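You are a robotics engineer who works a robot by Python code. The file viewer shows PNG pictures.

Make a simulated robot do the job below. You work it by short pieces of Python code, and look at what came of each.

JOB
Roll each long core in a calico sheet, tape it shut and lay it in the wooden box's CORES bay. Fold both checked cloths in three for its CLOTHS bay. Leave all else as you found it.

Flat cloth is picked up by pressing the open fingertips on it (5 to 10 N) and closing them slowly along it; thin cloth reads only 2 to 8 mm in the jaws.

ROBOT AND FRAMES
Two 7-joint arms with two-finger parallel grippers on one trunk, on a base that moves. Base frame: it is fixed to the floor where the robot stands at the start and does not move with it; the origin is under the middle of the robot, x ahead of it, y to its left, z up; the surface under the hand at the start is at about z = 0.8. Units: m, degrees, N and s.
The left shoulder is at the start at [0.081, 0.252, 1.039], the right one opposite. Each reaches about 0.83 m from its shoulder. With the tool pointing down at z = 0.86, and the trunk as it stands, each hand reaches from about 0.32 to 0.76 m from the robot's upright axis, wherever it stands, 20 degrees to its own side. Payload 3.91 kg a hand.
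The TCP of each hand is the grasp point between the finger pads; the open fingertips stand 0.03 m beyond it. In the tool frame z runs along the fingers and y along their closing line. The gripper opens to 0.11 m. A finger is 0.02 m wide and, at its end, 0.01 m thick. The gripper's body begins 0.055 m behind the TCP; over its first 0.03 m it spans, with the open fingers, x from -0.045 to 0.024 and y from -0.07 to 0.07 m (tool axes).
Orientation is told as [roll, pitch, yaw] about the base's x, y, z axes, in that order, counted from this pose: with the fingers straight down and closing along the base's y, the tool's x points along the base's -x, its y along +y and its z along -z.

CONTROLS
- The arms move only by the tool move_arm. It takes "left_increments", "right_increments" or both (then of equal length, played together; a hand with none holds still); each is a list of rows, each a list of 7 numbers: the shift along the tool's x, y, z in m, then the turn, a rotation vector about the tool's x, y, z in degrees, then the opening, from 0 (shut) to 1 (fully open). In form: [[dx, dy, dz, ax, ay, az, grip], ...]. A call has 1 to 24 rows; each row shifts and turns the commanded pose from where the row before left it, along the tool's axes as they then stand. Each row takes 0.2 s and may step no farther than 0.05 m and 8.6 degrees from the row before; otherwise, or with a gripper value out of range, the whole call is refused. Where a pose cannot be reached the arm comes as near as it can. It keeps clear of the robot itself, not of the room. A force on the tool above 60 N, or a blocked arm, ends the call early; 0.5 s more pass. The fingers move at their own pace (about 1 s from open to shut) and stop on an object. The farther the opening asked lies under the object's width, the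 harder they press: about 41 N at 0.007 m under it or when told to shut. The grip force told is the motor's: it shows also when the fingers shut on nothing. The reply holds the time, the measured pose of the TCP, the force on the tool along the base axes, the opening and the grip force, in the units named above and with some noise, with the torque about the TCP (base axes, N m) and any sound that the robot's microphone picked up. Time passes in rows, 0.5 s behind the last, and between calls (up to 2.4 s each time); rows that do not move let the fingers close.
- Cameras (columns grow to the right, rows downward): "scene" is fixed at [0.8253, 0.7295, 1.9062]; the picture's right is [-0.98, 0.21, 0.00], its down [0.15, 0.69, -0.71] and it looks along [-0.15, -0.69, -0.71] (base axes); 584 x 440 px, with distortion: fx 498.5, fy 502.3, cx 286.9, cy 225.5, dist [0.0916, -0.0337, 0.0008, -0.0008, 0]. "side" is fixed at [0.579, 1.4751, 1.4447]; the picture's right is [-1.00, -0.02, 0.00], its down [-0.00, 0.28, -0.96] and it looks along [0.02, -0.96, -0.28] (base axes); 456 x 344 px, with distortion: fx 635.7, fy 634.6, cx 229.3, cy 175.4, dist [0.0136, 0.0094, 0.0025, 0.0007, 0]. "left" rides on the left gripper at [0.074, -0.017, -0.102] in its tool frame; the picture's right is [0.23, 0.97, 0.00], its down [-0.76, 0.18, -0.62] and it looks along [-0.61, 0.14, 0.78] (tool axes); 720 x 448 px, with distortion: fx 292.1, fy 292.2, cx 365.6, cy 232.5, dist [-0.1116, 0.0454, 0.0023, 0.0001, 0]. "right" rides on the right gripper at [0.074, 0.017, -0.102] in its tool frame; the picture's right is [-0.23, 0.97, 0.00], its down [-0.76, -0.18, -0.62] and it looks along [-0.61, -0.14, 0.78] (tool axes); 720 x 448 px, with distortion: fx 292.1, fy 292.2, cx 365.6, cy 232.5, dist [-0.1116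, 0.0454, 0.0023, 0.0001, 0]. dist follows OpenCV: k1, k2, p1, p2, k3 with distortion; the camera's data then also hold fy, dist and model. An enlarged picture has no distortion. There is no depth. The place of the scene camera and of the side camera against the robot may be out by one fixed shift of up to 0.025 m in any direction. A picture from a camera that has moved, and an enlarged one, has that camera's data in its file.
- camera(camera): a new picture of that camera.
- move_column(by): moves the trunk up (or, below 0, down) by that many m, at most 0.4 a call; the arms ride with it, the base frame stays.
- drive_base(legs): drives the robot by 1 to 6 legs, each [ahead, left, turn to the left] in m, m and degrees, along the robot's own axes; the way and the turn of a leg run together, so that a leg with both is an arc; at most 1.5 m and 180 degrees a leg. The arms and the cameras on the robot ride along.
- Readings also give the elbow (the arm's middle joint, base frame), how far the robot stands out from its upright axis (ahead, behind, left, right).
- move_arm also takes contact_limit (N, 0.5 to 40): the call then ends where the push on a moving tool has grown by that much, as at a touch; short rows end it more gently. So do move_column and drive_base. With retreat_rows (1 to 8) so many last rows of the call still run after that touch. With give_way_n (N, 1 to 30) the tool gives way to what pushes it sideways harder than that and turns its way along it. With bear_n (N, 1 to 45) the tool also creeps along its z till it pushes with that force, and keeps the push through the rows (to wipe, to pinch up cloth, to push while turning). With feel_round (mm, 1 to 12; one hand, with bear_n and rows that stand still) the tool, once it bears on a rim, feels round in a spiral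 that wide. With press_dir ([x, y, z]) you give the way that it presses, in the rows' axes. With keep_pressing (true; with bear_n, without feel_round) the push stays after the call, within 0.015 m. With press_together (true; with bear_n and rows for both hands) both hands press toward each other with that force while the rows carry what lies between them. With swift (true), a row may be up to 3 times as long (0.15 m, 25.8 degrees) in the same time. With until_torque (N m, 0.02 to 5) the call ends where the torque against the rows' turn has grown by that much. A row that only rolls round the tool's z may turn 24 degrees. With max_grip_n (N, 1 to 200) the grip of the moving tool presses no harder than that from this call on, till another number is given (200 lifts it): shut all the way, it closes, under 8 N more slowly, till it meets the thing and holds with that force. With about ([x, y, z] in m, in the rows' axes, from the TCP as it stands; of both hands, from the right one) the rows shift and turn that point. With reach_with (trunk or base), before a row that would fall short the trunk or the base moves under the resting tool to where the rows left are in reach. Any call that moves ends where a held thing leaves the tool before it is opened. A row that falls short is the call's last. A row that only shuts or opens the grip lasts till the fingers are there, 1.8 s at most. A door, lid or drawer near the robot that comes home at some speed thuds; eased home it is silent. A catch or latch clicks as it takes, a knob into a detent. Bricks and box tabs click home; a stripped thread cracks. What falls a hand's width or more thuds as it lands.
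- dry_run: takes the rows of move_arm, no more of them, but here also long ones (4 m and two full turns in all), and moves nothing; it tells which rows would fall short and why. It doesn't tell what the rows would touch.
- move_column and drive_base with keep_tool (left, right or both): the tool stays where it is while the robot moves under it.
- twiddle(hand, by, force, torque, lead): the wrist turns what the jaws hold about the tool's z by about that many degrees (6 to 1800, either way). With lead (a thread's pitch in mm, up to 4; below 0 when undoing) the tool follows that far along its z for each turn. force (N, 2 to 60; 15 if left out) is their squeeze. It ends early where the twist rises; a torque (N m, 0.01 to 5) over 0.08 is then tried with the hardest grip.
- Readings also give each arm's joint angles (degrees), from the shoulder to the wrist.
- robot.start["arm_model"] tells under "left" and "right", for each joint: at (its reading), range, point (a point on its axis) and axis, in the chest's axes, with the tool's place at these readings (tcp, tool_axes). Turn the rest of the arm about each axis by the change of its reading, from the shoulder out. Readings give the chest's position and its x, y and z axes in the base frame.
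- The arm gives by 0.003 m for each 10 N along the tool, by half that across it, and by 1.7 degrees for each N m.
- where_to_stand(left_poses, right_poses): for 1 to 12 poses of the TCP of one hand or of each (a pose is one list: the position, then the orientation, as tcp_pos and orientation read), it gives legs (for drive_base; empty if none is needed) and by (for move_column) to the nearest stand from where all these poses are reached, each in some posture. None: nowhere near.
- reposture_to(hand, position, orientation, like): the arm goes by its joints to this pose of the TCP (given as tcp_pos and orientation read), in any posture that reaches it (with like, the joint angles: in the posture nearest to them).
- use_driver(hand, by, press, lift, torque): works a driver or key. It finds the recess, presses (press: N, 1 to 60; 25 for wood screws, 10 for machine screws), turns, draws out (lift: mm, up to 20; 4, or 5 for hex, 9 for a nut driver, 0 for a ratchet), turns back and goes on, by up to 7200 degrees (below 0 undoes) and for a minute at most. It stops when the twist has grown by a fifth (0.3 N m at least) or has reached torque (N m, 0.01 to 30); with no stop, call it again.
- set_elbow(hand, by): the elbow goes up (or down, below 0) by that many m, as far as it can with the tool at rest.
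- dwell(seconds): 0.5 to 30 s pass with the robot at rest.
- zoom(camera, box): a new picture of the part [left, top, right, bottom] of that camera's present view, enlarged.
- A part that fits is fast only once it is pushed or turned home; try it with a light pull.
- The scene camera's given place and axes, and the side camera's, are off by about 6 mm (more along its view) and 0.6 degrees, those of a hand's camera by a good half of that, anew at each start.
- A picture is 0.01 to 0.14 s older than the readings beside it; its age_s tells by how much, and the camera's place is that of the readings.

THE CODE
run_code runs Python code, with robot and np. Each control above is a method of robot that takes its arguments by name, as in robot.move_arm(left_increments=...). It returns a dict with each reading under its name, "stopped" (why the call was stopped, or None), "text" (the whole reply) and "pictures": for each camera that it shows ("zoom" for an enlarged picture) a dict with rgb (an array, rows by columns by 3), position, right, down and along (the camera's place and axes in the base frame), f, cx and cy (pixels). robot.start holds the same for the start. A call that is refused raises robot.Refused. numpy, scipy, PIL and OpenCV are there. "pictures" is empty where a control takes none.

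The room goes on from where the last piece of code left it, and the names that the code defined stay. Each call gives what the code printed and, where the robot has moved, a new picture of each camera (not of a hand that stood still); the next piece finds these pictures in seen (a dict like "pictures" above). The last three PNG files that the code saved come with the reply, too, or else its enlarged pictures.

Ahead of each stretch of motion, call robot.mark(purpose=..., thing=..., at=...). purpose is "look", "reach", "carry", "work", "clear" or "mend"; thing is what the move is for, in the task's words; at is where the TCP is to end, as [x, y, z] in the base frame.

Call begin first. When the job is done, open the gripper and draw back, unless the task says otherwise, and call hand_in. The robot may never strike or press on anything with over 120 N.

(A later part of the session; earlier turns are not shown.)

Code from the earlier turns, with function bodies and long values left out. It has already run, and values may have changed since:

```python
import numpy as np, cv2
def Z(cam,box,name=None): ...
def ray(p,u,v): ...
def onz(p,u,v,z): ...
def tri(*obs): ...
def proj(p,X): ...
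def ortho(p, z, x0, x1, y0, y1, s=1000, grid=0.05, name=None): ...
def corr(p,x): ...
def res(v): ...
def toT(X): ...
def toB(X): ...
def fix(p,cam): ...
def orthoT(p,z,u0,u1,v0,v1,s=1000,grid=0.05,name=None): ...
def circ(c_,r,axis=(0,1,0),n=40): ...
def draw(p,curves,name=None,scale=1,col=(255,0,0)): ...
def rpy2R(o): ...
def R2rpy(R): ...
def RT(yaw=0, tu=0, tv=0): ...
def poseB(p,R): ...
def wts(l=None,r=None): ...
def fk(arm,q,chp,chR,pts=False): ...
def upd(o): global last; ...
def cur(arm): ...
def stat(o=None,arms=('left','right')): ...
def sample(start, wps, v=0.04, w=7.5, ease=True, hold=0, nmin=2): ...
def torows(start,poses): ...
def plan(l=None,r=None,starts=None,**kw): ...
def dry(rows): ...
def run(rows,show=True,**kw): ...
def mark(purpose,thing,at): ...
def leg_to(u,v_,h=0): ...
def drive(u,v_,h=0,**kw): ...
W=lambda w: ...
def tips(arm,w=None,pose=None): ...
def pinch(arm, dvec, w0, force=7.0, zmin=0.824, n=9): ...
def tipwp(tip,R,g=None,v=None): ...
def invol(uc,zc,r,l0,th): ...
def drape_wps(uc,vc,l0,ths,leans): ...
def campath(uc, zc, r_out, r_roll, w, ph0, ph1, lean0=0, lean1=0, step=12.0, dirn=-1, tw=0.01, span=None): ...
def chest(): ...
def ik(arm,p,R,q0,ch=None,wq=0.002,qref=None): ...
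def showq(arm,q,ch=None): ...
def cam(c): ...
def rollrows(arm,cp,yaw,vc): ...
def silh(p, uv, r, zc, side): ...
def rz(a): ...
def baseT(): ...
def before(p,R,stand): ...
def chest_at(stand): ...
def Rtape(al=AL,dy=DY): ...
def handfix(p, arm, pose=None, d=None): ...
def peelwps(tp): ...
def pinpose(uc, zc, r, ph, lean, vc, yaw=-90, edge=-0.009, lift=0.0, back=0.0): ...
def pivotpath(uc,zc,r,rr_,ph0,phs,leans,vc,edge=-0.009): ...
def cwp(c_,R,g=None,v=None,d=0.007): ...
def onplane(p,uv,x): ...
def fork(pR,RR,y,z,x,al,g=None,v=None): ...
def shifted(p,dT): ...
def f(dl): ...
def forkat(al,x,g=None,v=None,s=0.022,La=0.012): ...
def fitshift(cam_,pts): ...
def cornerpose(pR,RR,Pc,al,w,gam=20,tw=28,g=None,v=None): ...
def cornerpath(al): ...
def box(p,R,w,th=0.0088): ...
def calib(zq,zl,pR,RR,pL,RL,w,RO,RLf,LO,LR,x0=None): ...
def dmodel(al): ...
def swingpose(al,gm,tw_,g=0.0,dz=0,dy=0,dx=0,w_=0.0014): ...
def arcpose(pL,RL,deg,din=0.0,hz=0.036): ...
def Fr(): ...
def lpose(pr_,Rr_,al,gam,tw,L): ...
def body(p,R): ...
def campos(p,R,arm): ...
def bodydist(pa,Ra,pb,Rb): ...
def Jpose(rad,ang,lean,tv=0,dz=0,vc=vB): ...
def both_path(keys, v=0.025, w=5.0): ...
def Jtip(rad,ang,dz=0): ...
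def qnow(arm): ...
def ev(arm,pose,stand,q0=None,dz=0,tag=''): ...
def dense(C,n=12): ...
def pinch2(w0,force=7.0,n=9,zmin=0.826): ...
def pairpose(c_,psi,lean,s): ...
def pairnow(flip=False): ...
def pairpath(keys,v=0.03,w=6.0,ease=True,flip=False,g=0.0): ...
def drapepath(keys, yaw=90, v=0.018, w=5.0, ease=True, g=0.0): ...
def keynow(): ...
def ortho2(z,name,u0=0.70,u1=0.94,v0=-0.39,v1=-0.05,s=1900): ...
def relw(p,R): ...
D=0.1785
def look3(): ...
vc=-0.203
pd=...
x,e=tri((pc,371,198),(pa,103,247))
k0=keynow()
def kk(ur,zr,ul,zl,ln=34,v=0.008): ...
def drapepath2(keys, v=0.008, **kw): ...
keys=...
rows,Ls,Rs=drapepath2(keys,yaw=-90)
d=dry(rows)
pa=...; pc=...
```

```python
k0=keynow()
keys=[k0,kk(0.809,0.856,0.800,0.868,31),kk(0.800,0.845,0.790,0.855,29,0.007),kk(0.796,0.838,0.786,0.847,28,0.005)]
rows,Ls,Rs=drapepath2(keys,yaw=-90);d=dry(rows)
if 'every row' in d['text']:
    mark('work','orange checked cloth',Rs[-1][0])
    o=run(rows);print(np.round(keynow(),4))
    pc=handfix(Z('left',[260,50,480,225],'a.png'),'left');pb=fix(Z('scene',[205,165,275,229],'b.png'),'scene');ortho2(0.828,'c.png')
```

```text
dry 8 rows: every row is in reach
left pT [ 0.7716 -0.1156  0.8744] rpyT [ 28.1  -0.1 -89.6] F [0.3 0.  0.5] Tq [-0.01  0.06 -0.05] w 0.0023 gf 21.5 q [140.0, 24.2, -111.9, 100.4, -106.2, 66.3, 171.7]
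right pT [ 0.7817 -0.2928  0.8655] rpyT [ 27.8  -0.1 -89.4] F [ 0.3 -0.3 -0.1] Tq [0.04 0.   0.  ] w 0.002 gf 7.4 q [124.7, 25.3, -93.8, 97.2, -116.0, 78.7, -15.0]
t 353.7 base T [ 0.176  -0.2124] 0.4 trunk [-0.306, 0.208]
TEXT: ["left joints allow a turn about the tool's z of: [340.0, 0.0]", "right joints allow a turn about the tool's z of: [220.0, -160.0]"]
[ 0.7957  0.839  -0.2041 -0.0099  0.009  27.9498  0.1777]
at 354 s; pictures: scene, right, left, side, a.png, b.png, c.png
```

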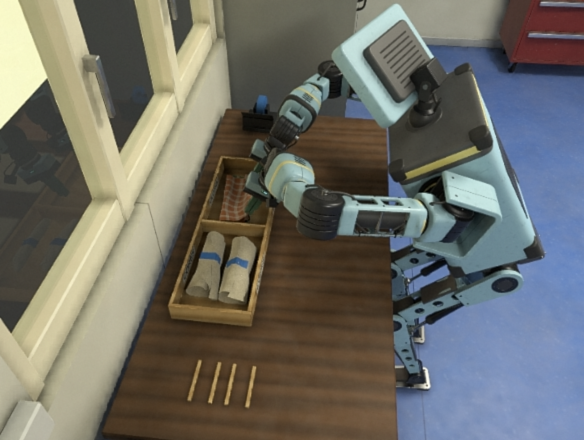

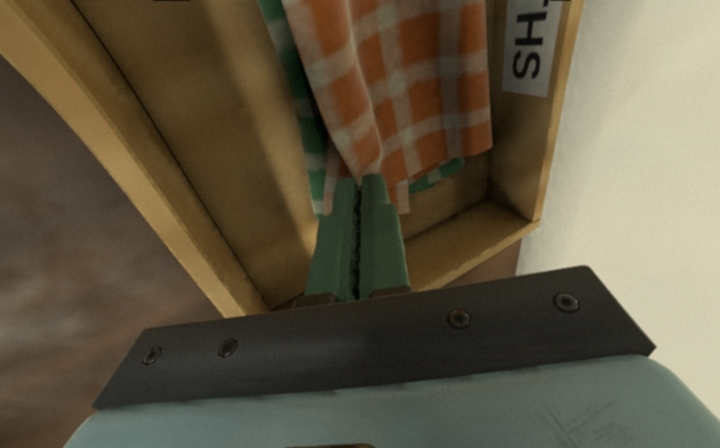

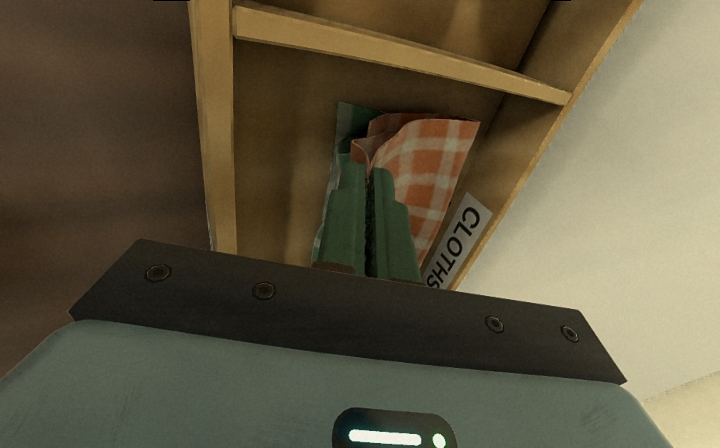

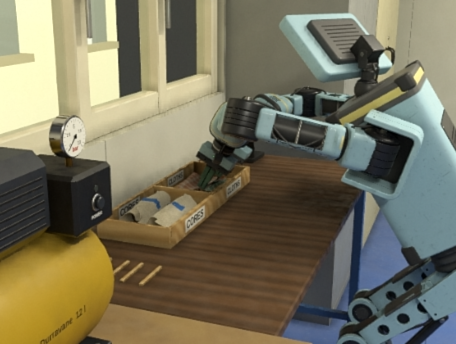

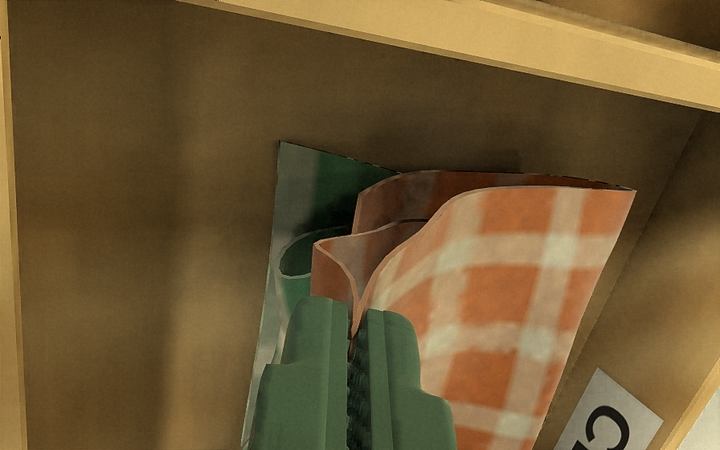

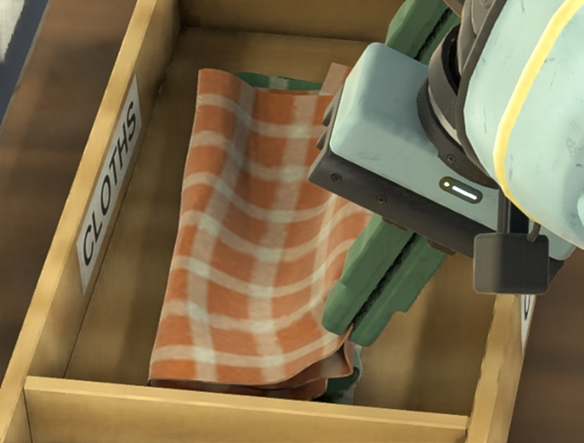

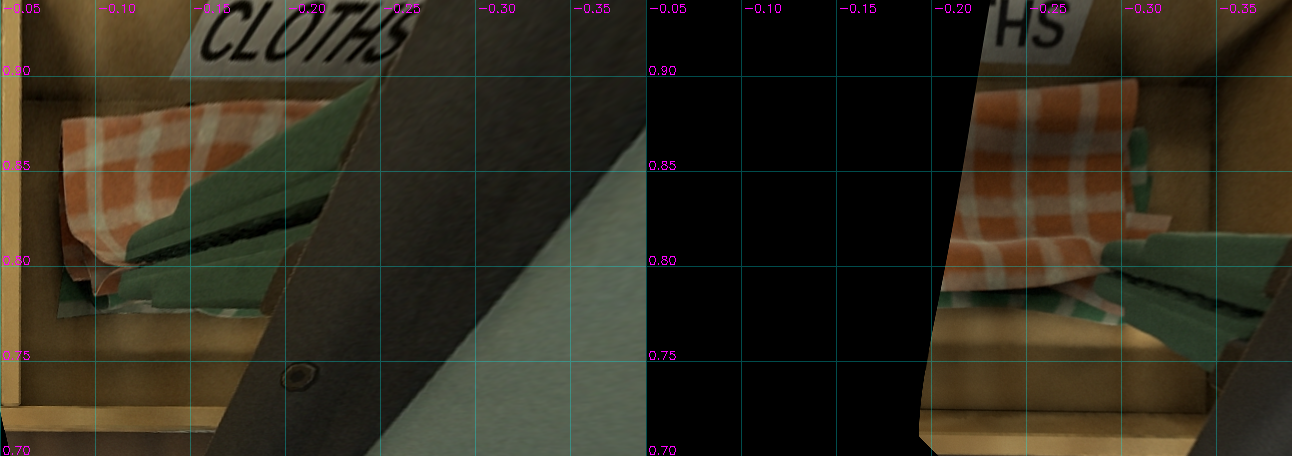

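```python
Z('right',[280,110,470,250],'a.png');Z('scene',[225,165,265,195],'b.png');Z('side',[185,165,235,203],'c.png')
```

```text
at 354 s; pictures: a.png, b.png, c.png
```

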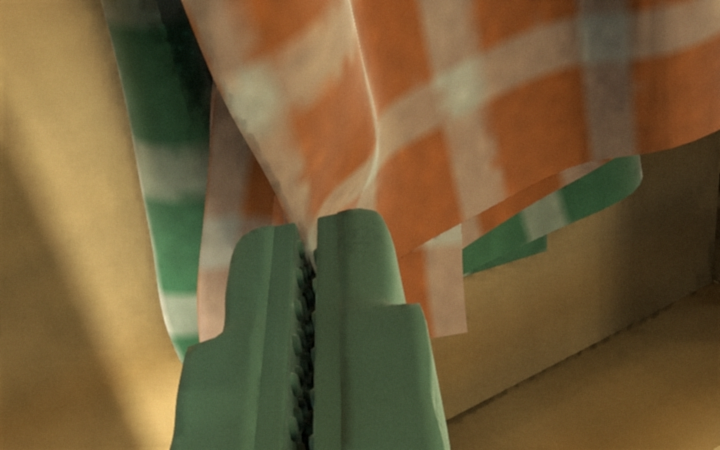

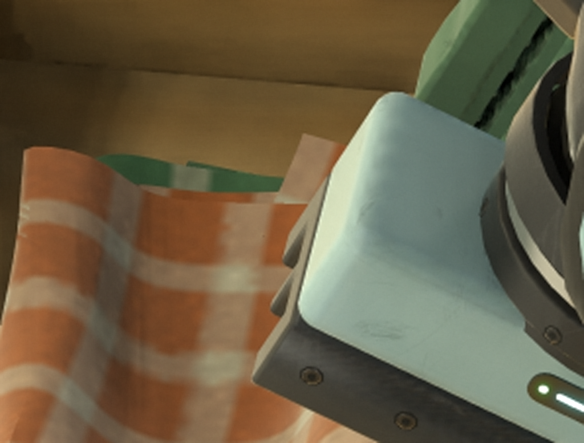

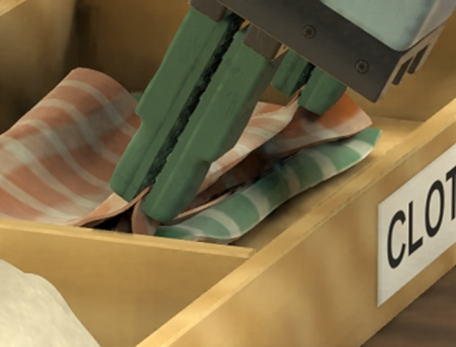

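```python
k0=keynow();vc=-0.209
keys=[k0,(0.806,0.872,-0.205,-0.007,0.004,26,D,0.014),(0.835,0.95,-0.207,-0.004,-0.004,21,D,0.025),(0.868,1.015,vc,-0.006,-0.011,17,D,0.025),(0.893,1.040,vc,-0.008,-0.014,16,D,0.014)]
rest=[(0.885,1.022,vc,-0.008,-0.014,15,D),(0.825,0.966,vc,-0.004,-0.012,12,D),(0.778,0.922,vc,0,-0.008,8,D),(0.835,0.888,vc,-0.004,-0.004,5,D),(0.878,0.842,vc,-0.008,0,4,D)]
rowsAll,_,_=drapepath(keys+rest,yaw=-90);d=dry(rowsAll)
rows,Ls,Rs=drapepath(keys,yaw=-90)
if 'every row' in d['text']:
    mark('mend','orange checked cloth',Rs[-1][0])
    o=run(rows);print(np.round(keynow(),4))
    pa=fix(Z('side',[135,110,255,205],'a.png'),'side');pb=fix(Z('scene',[185,130,295,235],'b.png'),'scene');pc=handfix(Z('left',[220,20,500,240],'c.png'),'left')
```

```text
dry 29 rows: every row is in reach
left pT [ 0.8765 -0.1186  1.0547] rpyT [ 16.3  -0.2 -89.1] F [0.1 0.3 0.6] Tq [-0.06 -0.   -0.06] w 0.0023 gf 20.8 q [145.8, 3.4, -98.7, 39.2, -79.8, 89.3, 125.9]
right pT [ 0.8853 -0.2965  1.0681] rpyT [ 15.9  -0.1 -89.2] F [ 0.3  0.1 -0.5] Tq [-0.02 -0.01 -0.02] w 0.002 gf 8.0 q [142.5, -1.4, -84.3, 28.0, -93.6, 95.2, -61.0]
t 357.0 base T [ 0.1759 -0.2125] 0.4 trunk [-0.3, 0.214]
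TEXT: ["left joints allow a turn about the tool's z of: [290.0, -50.0]", "right joints allow a turn about the tool's z of: [230.0, -110.0]"]
[ 0.8935  1.0392 -0.2075 -0.0086 -0.0133 16.1005  0.1786]
at 358 s; pictures: scene, right, left, side, a.png, b.png, c.png
```

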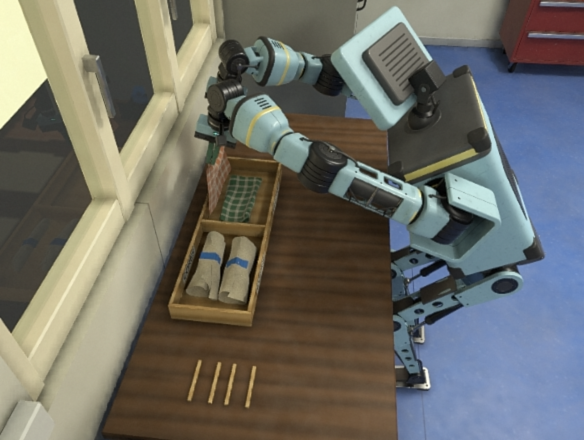

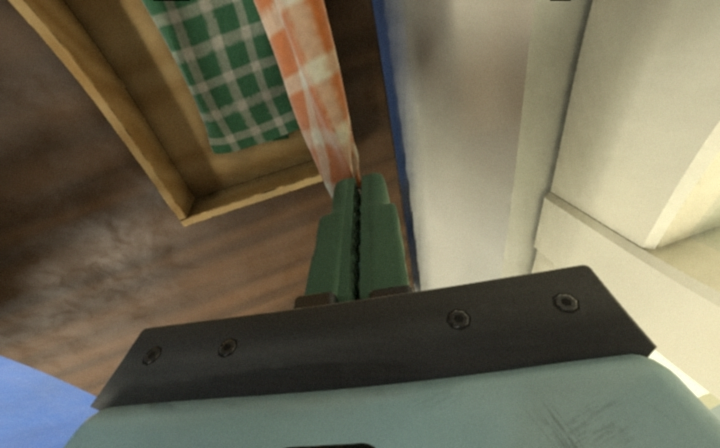

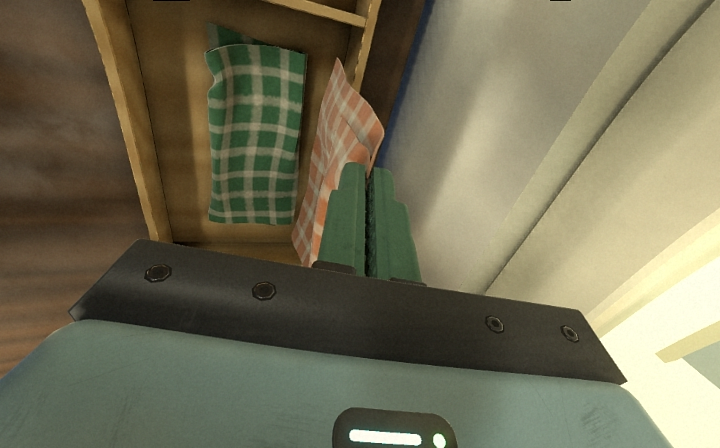

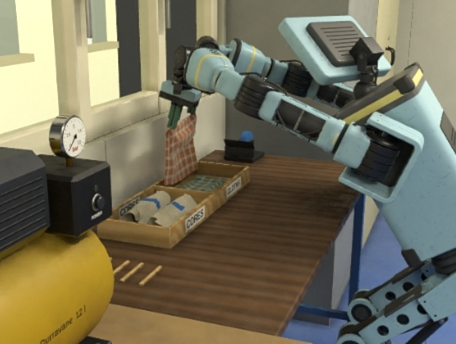

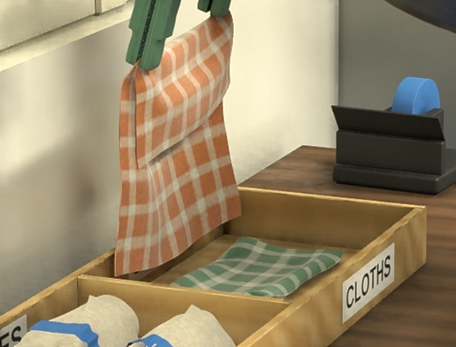

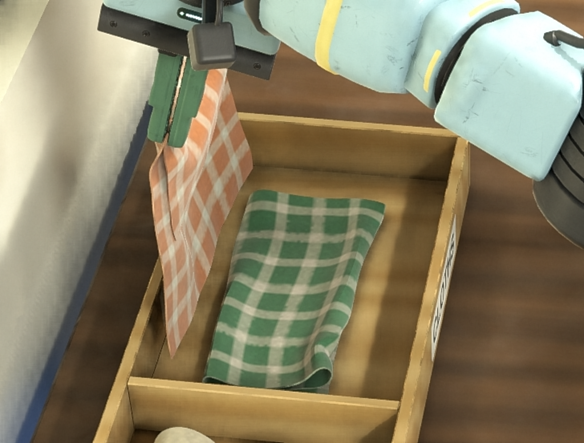

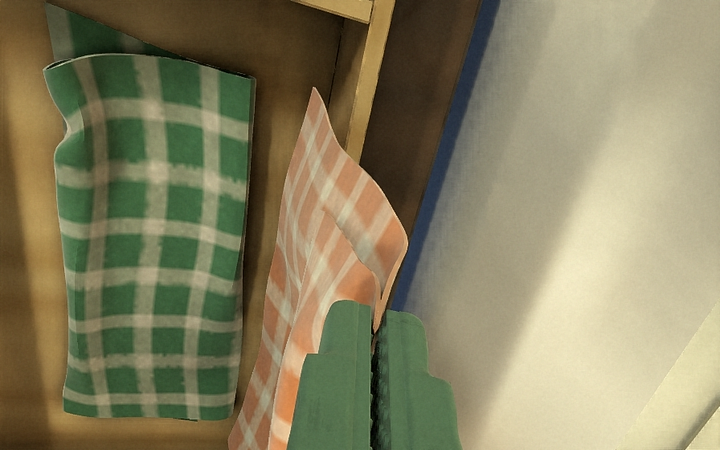

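```python
c0=pairnow()[0]
pa2=fix(Z('side',[155,108,215,153],'a.png'),'side');pd=handfix(Z('right',[230,20,470,240],'b.png'),'right')
for nm,obs in(('C left',((pa,115,277),(pc,314,87),(pb,172,358))),('C right',((pa,241,216),(pb,252,168))),('A left',((pa,139,170),(pb,173,240)))):
    x,e=tri(*obs);print(nm,toT(x).round(3),'rel',(toT(x)-c0).round(3),e)
print(c0)
orthoT(handfix(cam('left'),'left'),0.82,0.70,0.94,-0.39,-0.05,s=2200,name='c.png')
```

```text
C left [ 0.896 -0.089  0.849] rel [ 0.007  0.118 -0.183] [0.0036, 0.005, 0.0052]
C right [ 0.885 -0.335  0.834] rel [-0.004 -0.128 -0.199] [0.0014, 0.0014]
A left [ 0.894 -0.135  0.928] rel [ 0.005  0.073 -0.105] [0.0011, 0.0011]
[ 0.8892 -0.2075  1.0326]
at 358 s; pictures: a.png, b.png, c.png
```

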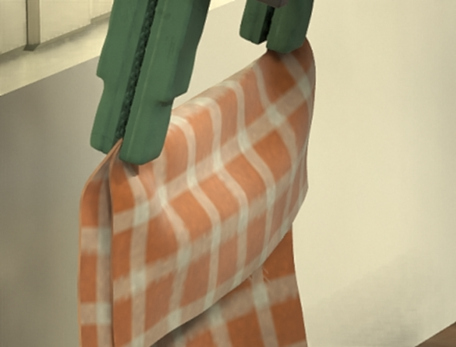

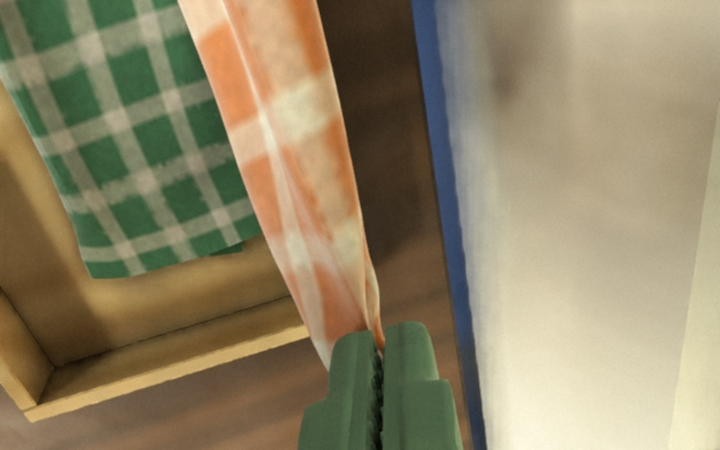

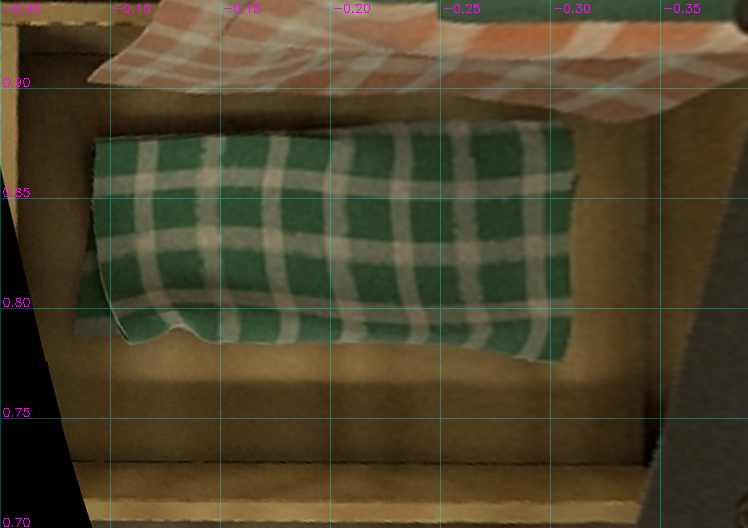

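```python
k0=keynow();vc=-0.205
keys=[k0,(0.845,1.053,-0.206,-0.008,-0.014,14,D,0.022),(0.790,1.046,vc,-0.008,-0.014,12,D,0.02),(0.779,1.032,vc,-0.008,-0.014,12,D,0.01),(0.789,1.019,vc,-0.008,-0.014,12,D,0.009),(0.812,1.001,vc,-0.007,-0.014,13,D,0.012),(0.850,0.965,vc,-0.004,-0.012,17,D,0.014),(0.882,0.932,vc,-0.003,-0.007,22,D,0.012),(0.892,0.912,vc,-0.003,0.0,25,D,0.008)]
rows,Ls,Rs=drapepath(keys,yaw=-90);d=dry(rows)
if 'every row' in d['text']:
    mark('work','orange checked cloth',Rs[-1][0])
    o=run(rows);print(np.round(keynow(),4))
    pc=handfix(Z('left',[150,30,470,240],'a.png'),'left');pd=handfix(Z('right',[150,60,450,280],'b.png'),'right');pa=fix(Z('side',[155,148,230,204],'c.png'),'side')
```

```text
dry 23 rows: every row is in reach
left pT [ 0.876  -0.1164  0.9391] rpyT [ 24.8   0.2 -89.6] F [ 0.5 -0.   0.3] Tq [ 0.    0.12 -0.04] w 0.0023 gf 21.2 q [139.2, 14.2, -104.5, 66.2, -91.8, 71.2, 143.4]
right pT [ 0.8786 -0.2943  0.9395] rpyT [ 24.7   0.2 -89.4] F [ 0.3 -0.3 -0.3] Tq [0.03 0.01 0.  ] w 0.002 gf 7.8 q [130.2, 14.5, -87.9, 65.2, -104.9, 80.2, -38.6]
t 362.8 base T [ 0.1759 -0.2125] 0.4 trunk [-0.3, 0.214]
TEXT: ["left joints allow a turn about the tool's z of: [310.0, -30.0]", "right joints allow a turn about the tool's z of: [230.0, -130.0]"]
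[ 0.8911  0.9122 -0.2051 -0.0025 -0.0004 24.7478  0.1778]
at 363 s; pictures: scene, right, left, side, a.png, b.png, c.png
```

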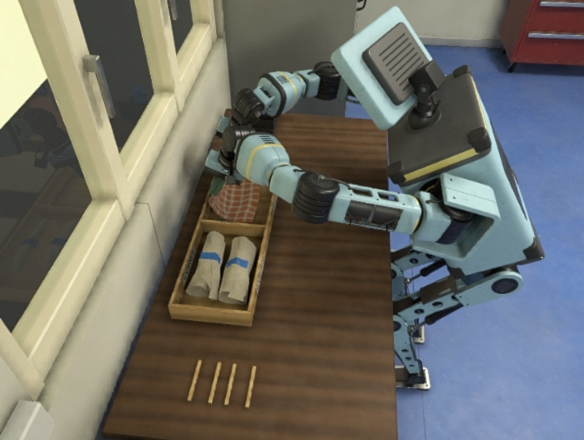

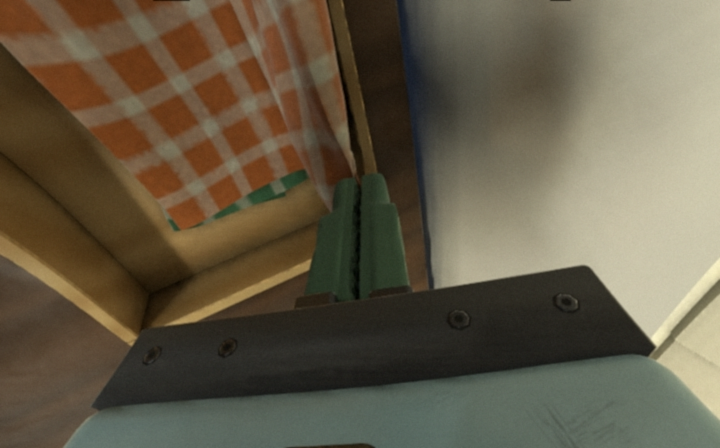

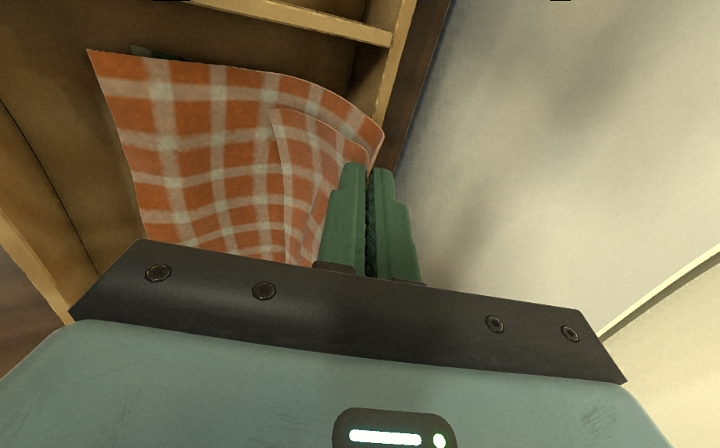

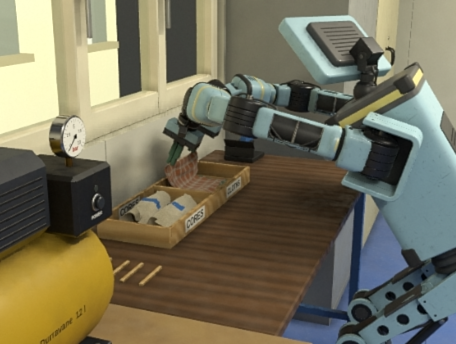

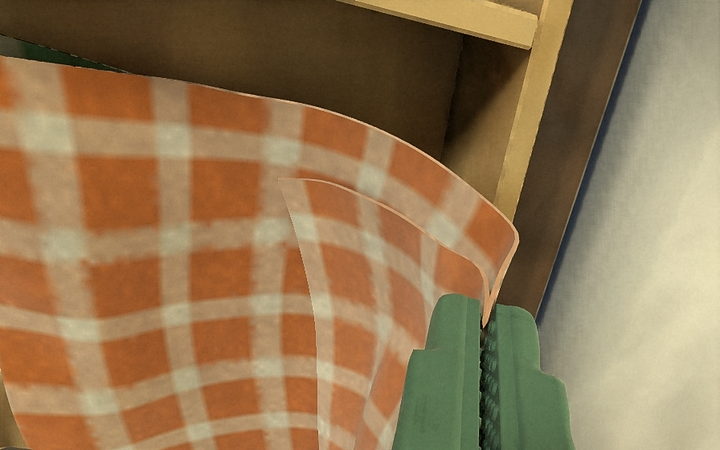

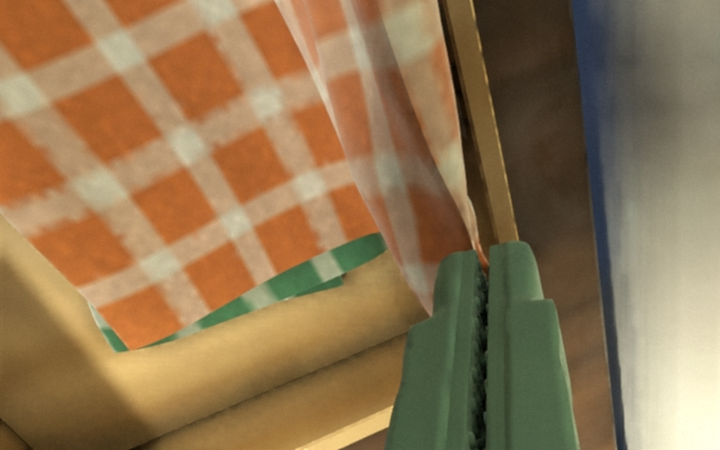

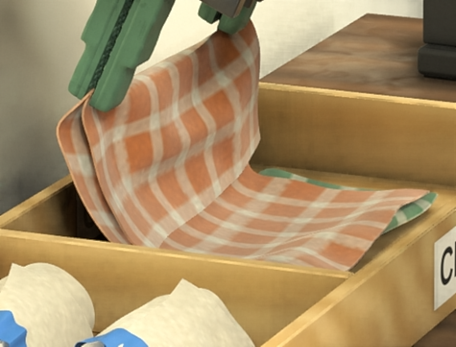

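```python
pb=fix(Z('scene',[203,175,273,230],'a.png'),'scene');pl0=handfix(cam('left'),'left')
for z in(0.825,0.84): print(z,'A left',toT(onz(pc,279,179,z)).round(3),'mid',toT(onz(pc,316,340,z)).round(3),toT(onz(pd,300,45,z)).round(3),'C left',toT(onz(pl0,86,49,z)).round(3),'C right',toT(onz(pd,130,349,z)).round(3))
ortho2(0.827,'b.png')
pa=fix(Z('side',[180,150,215,185],'c.png'),'side')
```

```text
0.825 A left [ 0.855 -0.108  0.825] mid [ 0.871 -0.168  0.825] [ 0.874 -0.236  0.825] C left [ 0.768 -0.087  0.825] C right [ 0.776 -0.311  0.825]
0.84 A left [ 0.852 -0.104  0.84 ] mid [ 0.867 -0.159  0.84 ] [ 0.873 -0.235  0.84 ] C left [ 0.772 -0.084  0.84 ] C right [ 0.781 -0.304  0.84 ]
at 363 s; pictures: a.png, b.png, c.png
```

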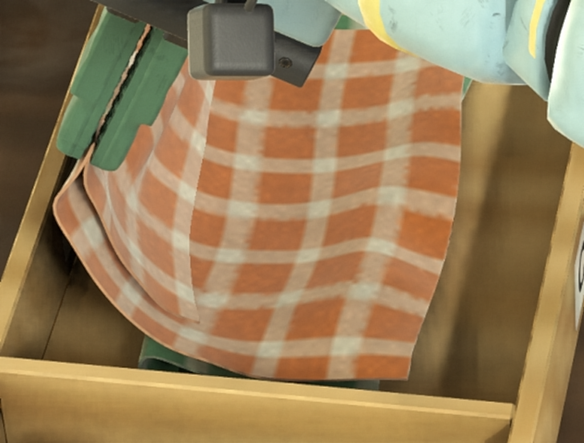

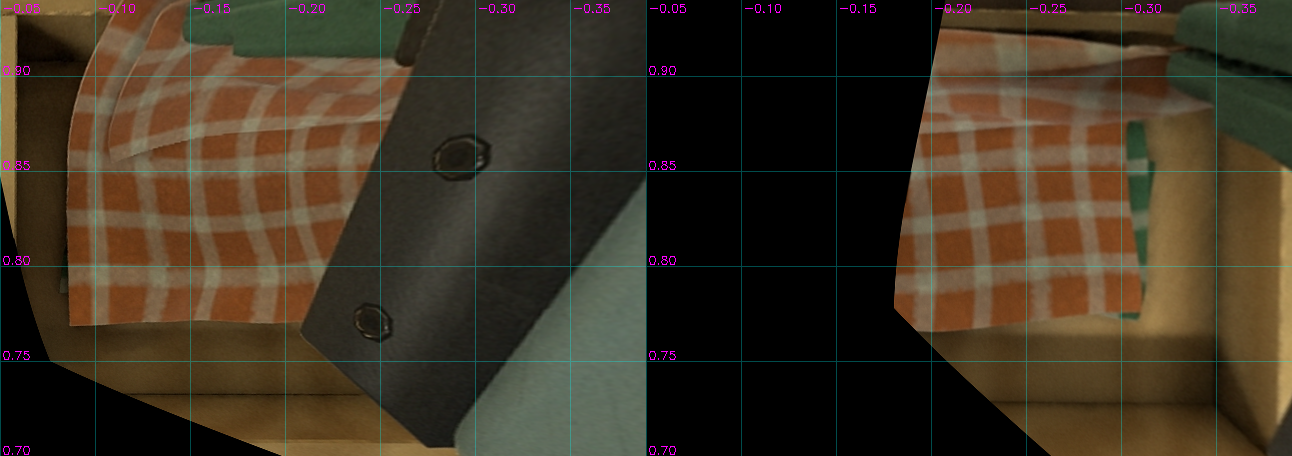

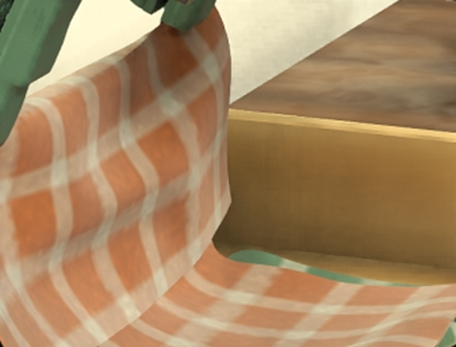

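```python
k0=keynow();vc=-0.202
keys=[k0,kk(0.884,0.897,0.876,0.907,27,0.007),kk(0.862,0.889,0.852,0.905,29),kk(0.839,0.879,0.827,0.899,30),kk(0.817,0.866,0.805,0.887,30)]
rows,Ls,Rs=drapepath2(keys,yaw=-90);d=dry(rows)
if 'every row' in d['text']:
    o=run(rows);print(np.round(keynow(),4))
    pc=handfix(Z('left',[240,40,460,215],'a.png'),'left');pd=handfix(Z('right',[200,60,460,260],'b.png'),'right');pa=fix(Z('side',[170,155,235,204],'c.png'),'side')
```

```text
dry 13 rows: every row is in reach
left pT [ 0.7902 -0.114   0.9123] rpyT [ 30.3  -0.2 -89.5] F [ 0.4 -0.4  0.5] Tq [ 0.01  0.11 -0.04] w 0.0023 gf 21.1 q [144.0, 24.1, -110.3, 97.4, -103.0, 67.4, 167.8]
right pT [ 0.8024 -0.2916  0.8914] rpyT [ 29.7   0.2 -89.4] F [ 0.7 -0.4 -0.2] Tq [0.08 0.06 0.01] w 0.002 gf 7.4 q [126.9, 24.3, -91.4, 93.7, -115.0, 79.4, -18.2]
t 366.2 base T [ 0.176  -0.2124] 0.4 trunk [-0.3, 0.214]
TEXT: ["left joints allow a turn about the tool's z of: [340.0, 0.0]", "right joints allow a turn about the tool's z of: [220.0, -160.0]"]
[ 0.8173  0.8653 -0.2026 -0.0119  0.0211 29.9989  0.1791]
at 366 s; pictures: scene, right, left, side, a.png, b.png, c.png
```

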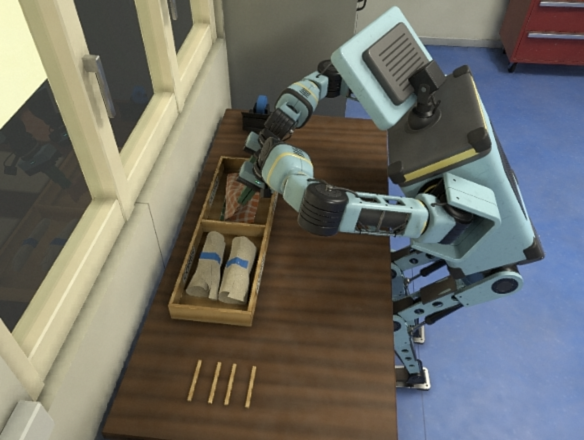

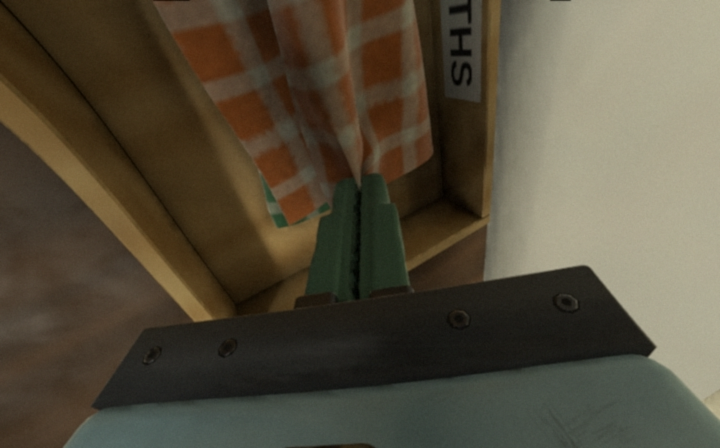

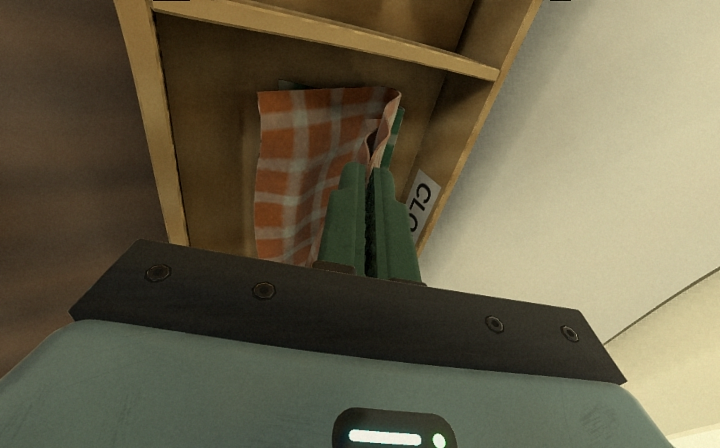

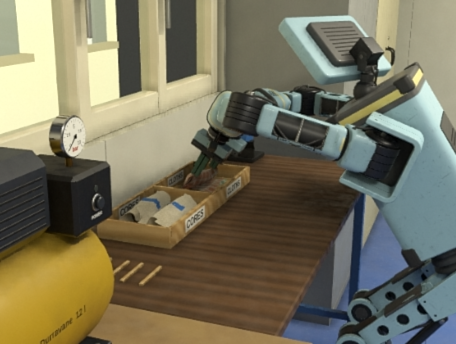

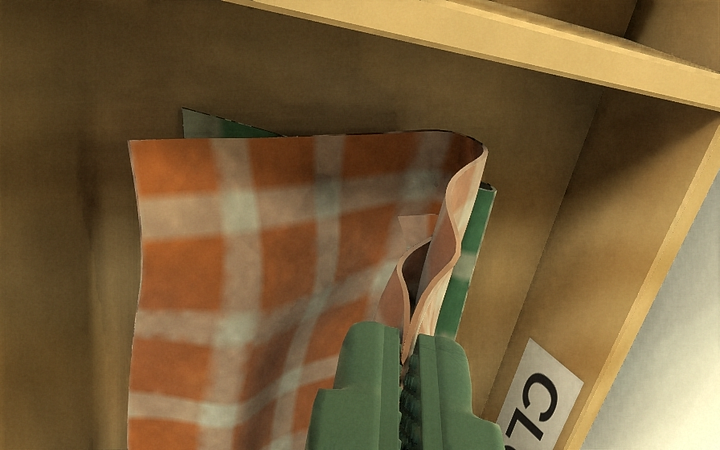

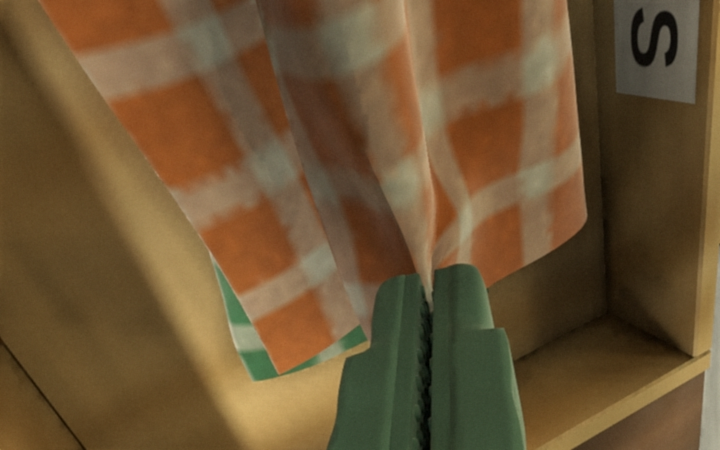

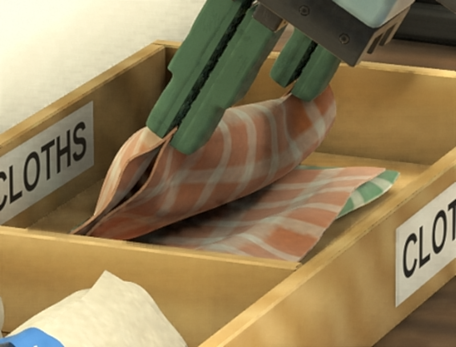

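```python
pb=fix(Z('scene',[214,195,256,227],'a.png'),'scene');pc2=handfix(Z('left',[345,80,425,150],'b.png'),'left')
for z in(0.825,): print('A left corner',toT(onz(pc,400,215,z)).round(3),'valley',toT(onz(pc,485,148,0.83)).round(3),'C',toT(onz(pc,128,140,0.83)).round(3),'valley right',toT(onz(pd,587,222,0.825)).round(3))
Z('side',[192,168,222,191],'c.png')
```

```text
A left corner [ 0.839 -0.101  0.825] valley [ 0.857 -0.08   0.83 ] C [ 0.765 -0.088  0.83 ] valley right [ 0.895 -0.312  0.825]
at 366 s; pictures: a.png, b.png, c.png
```

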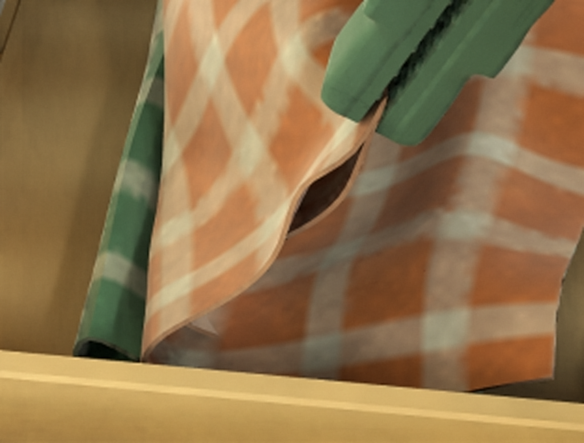

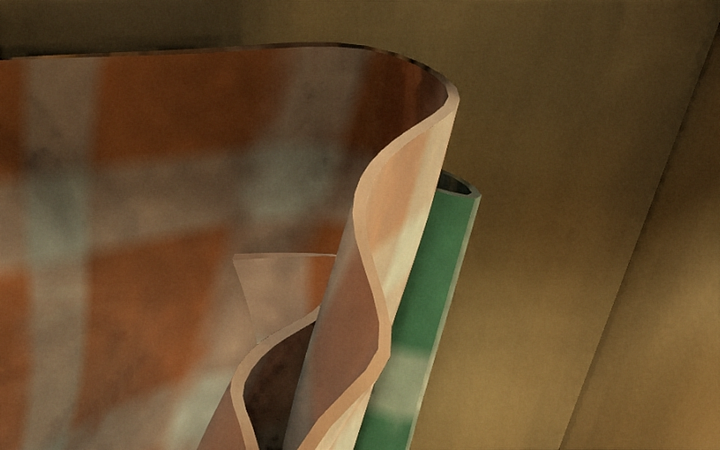

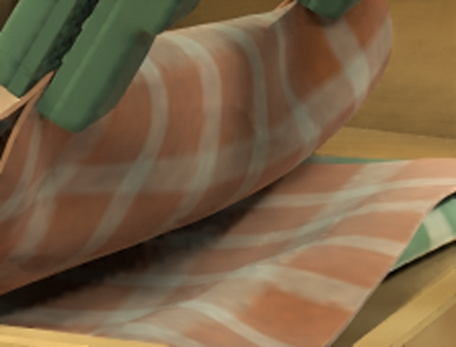

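```python
k0=keynow()
keys=[k0,kk(0.799,0.858,0.787,0.884,29),kk(0.784,0.848,0.772,0.866,28),kk(0.776,0.839,0.766,0.849,26,0.006)]
rows,Ls,Rs=drapepath2(keys,yaw=-90);d=dry(rows)
if 'every row' in d['text']:
    o=run(rows);print(np.round(keynow(),4))
    pc=handfix(Z('left',[260,50,480,225],'a.png'),'left');pb=fix(Z('scene',[205,165,275,229],'b.png'),'scene');ortho2(0.828,'c.png')
```

```text
dry 10 rows: every row is in reach
left pT [ 0.753  -0.114   0.8759] rpyT [ 26.5  -0.1 -89.5] F [0.8 0.3 0.7] Tq [-0.04  0.14 -0.06] w 0.0023 gf 21.3 q [139.7, 26.2, -108.6, 103.9, -105.4, 70.2, 172.1]
right pT [ 0.7629 -0.2916  0.8669] rpyT [ 26.   -0.1 -89.4] F [ 0.3 -0.2 -0.1] Tq [0.04 0.03 0.01] w 0.002 gf 7.9 q [126.0, 26.1, -93.0, 100.7, -113.6, 81.1, -13.3]
t 368.7 base T [ 0.176  -0.2124] 0.4 trunk [-0.3, 0.214]
TEXT: ["left joints allow a turn about the tool's z of: [340.0, 0.0]", "right joints allow a turn about the tool's z of: [220.0, -160.0]"]
[ 0.776   0.8399 -0.2027 -0.0096  0.0091 26.2498  0.1781]
at 369 s; pictures: scene, right, left, side, a.png, b.png, c.png
```

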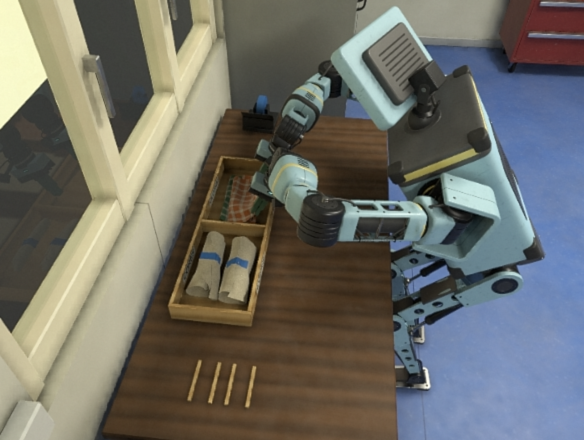

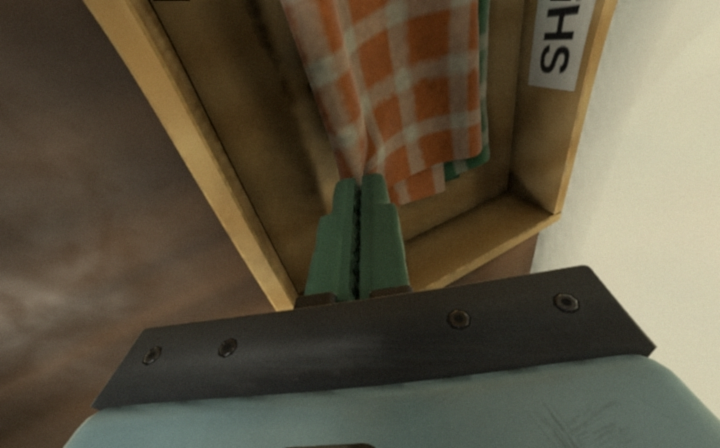

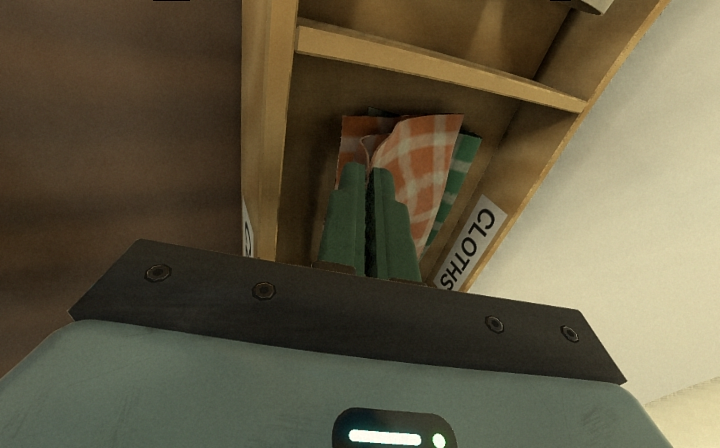

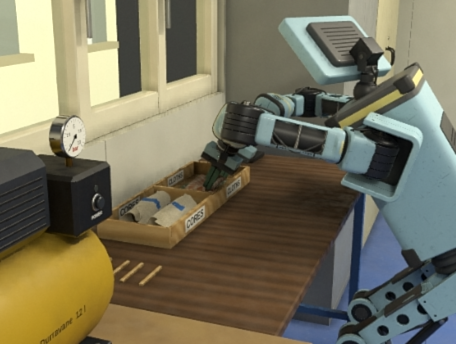

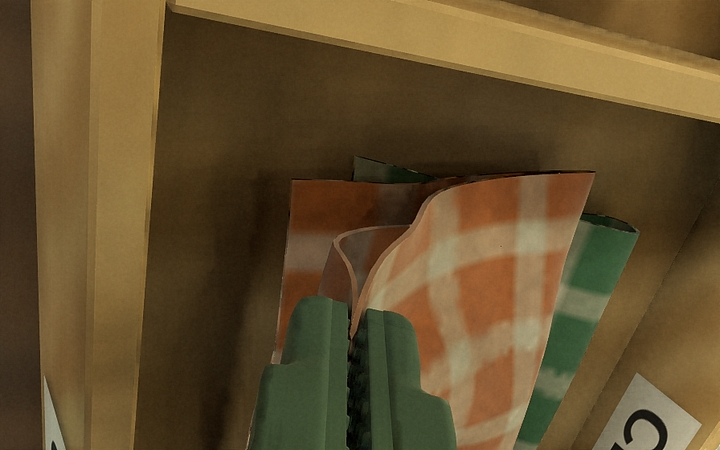

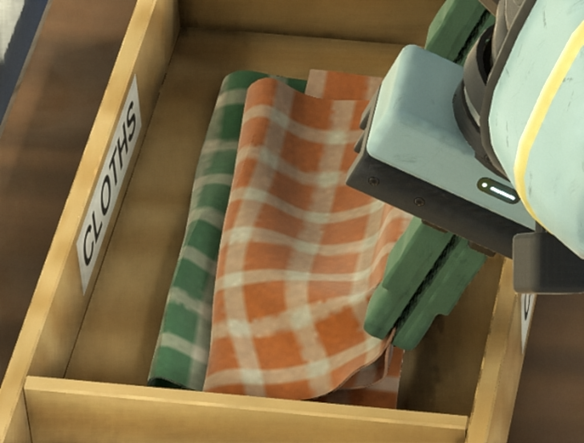

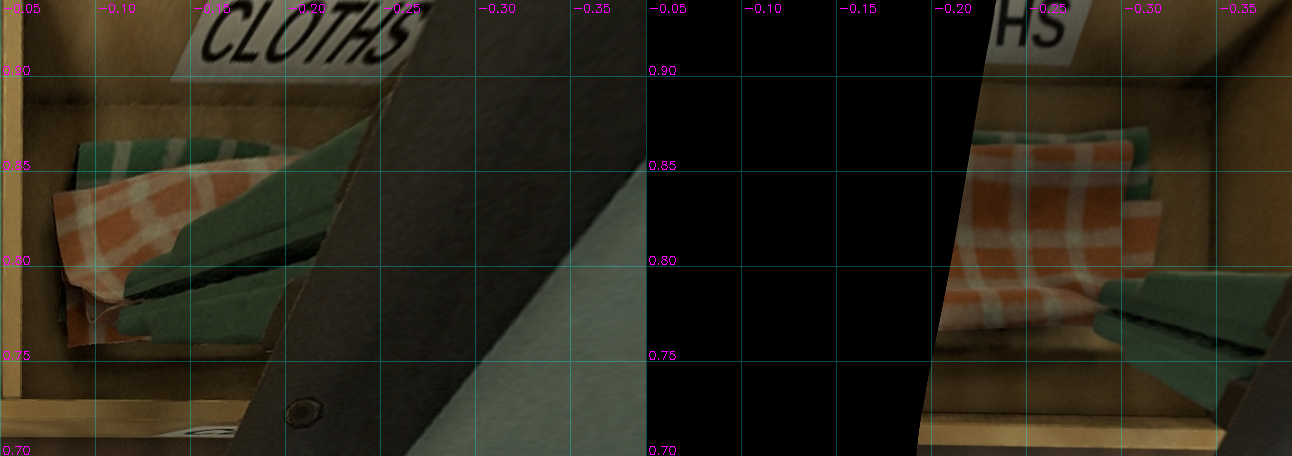

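```python
(pL,RL),(pR_,RR_)=cur('left'),cur('right')
def relw(p,R,dz=0): 
    return [(p+[0,0,dz],R,0.0,0.003),(p+[0.001,0,dz+0.003],R,W(0.02),0.0015),(p+[0.002,0,0.006]-0.012*R[:,2],R,W(0.022),0.006),(p+[0.006,0,0.016]-0.05*R[:,2],RT(-90,20),None,0.018)]
mark('clear','orange checked cloth',pL-0.05*RL[:,2])
rows=plan(l=relw(pL,RL,-0.005),r=relw(pR_,RR_,-0.001),ease=False);d=dry(rows)
o=run(rows)
pb=fix(Z('scene',[205,165,275,229],'a.png'),'scene');ortho2(0.828,'b.png');pc=handfix(Z('left',[280,50,500,225],'c.png'),'left')
```

```text
dry 10 rows: every row is in reach
left pT [ 0.7361 -0.1138  0.9368] rpyT [ 19.9   0.1 -90.1] F [0.1 0.3 0.6] Tq [-0.05  0.05 -0.07] w 0.0202 gf 0.0 q [144.1, 26.9, -102.5, 101.6, -92.0, 77.9, 164.4]
right pT [ 0.7459 -0.2915  0.9274] rpyT [ 20.1   0.3 -89.8] F [ 0.1  0.1 -0.2] Tq [-0.02 -0.02 -0.04] w 0.0209 gf 0.0 q [130.8, 25.8, -87.6, 99.1, -101.9, 88.4, -16.5]
t 371.1 base T [ 0.1759 -0.2125] 0.4 trunk [-0.3, 0.214]
TEXT: ["left joints allow a turn about the tool's z of: [330.0, 0.0]", "right joints allow a turn about the tool's z of: [200.0, -150.0]"]
at 371 s; pictures: scene, right, left, side, a.png, b.png, c.png
```

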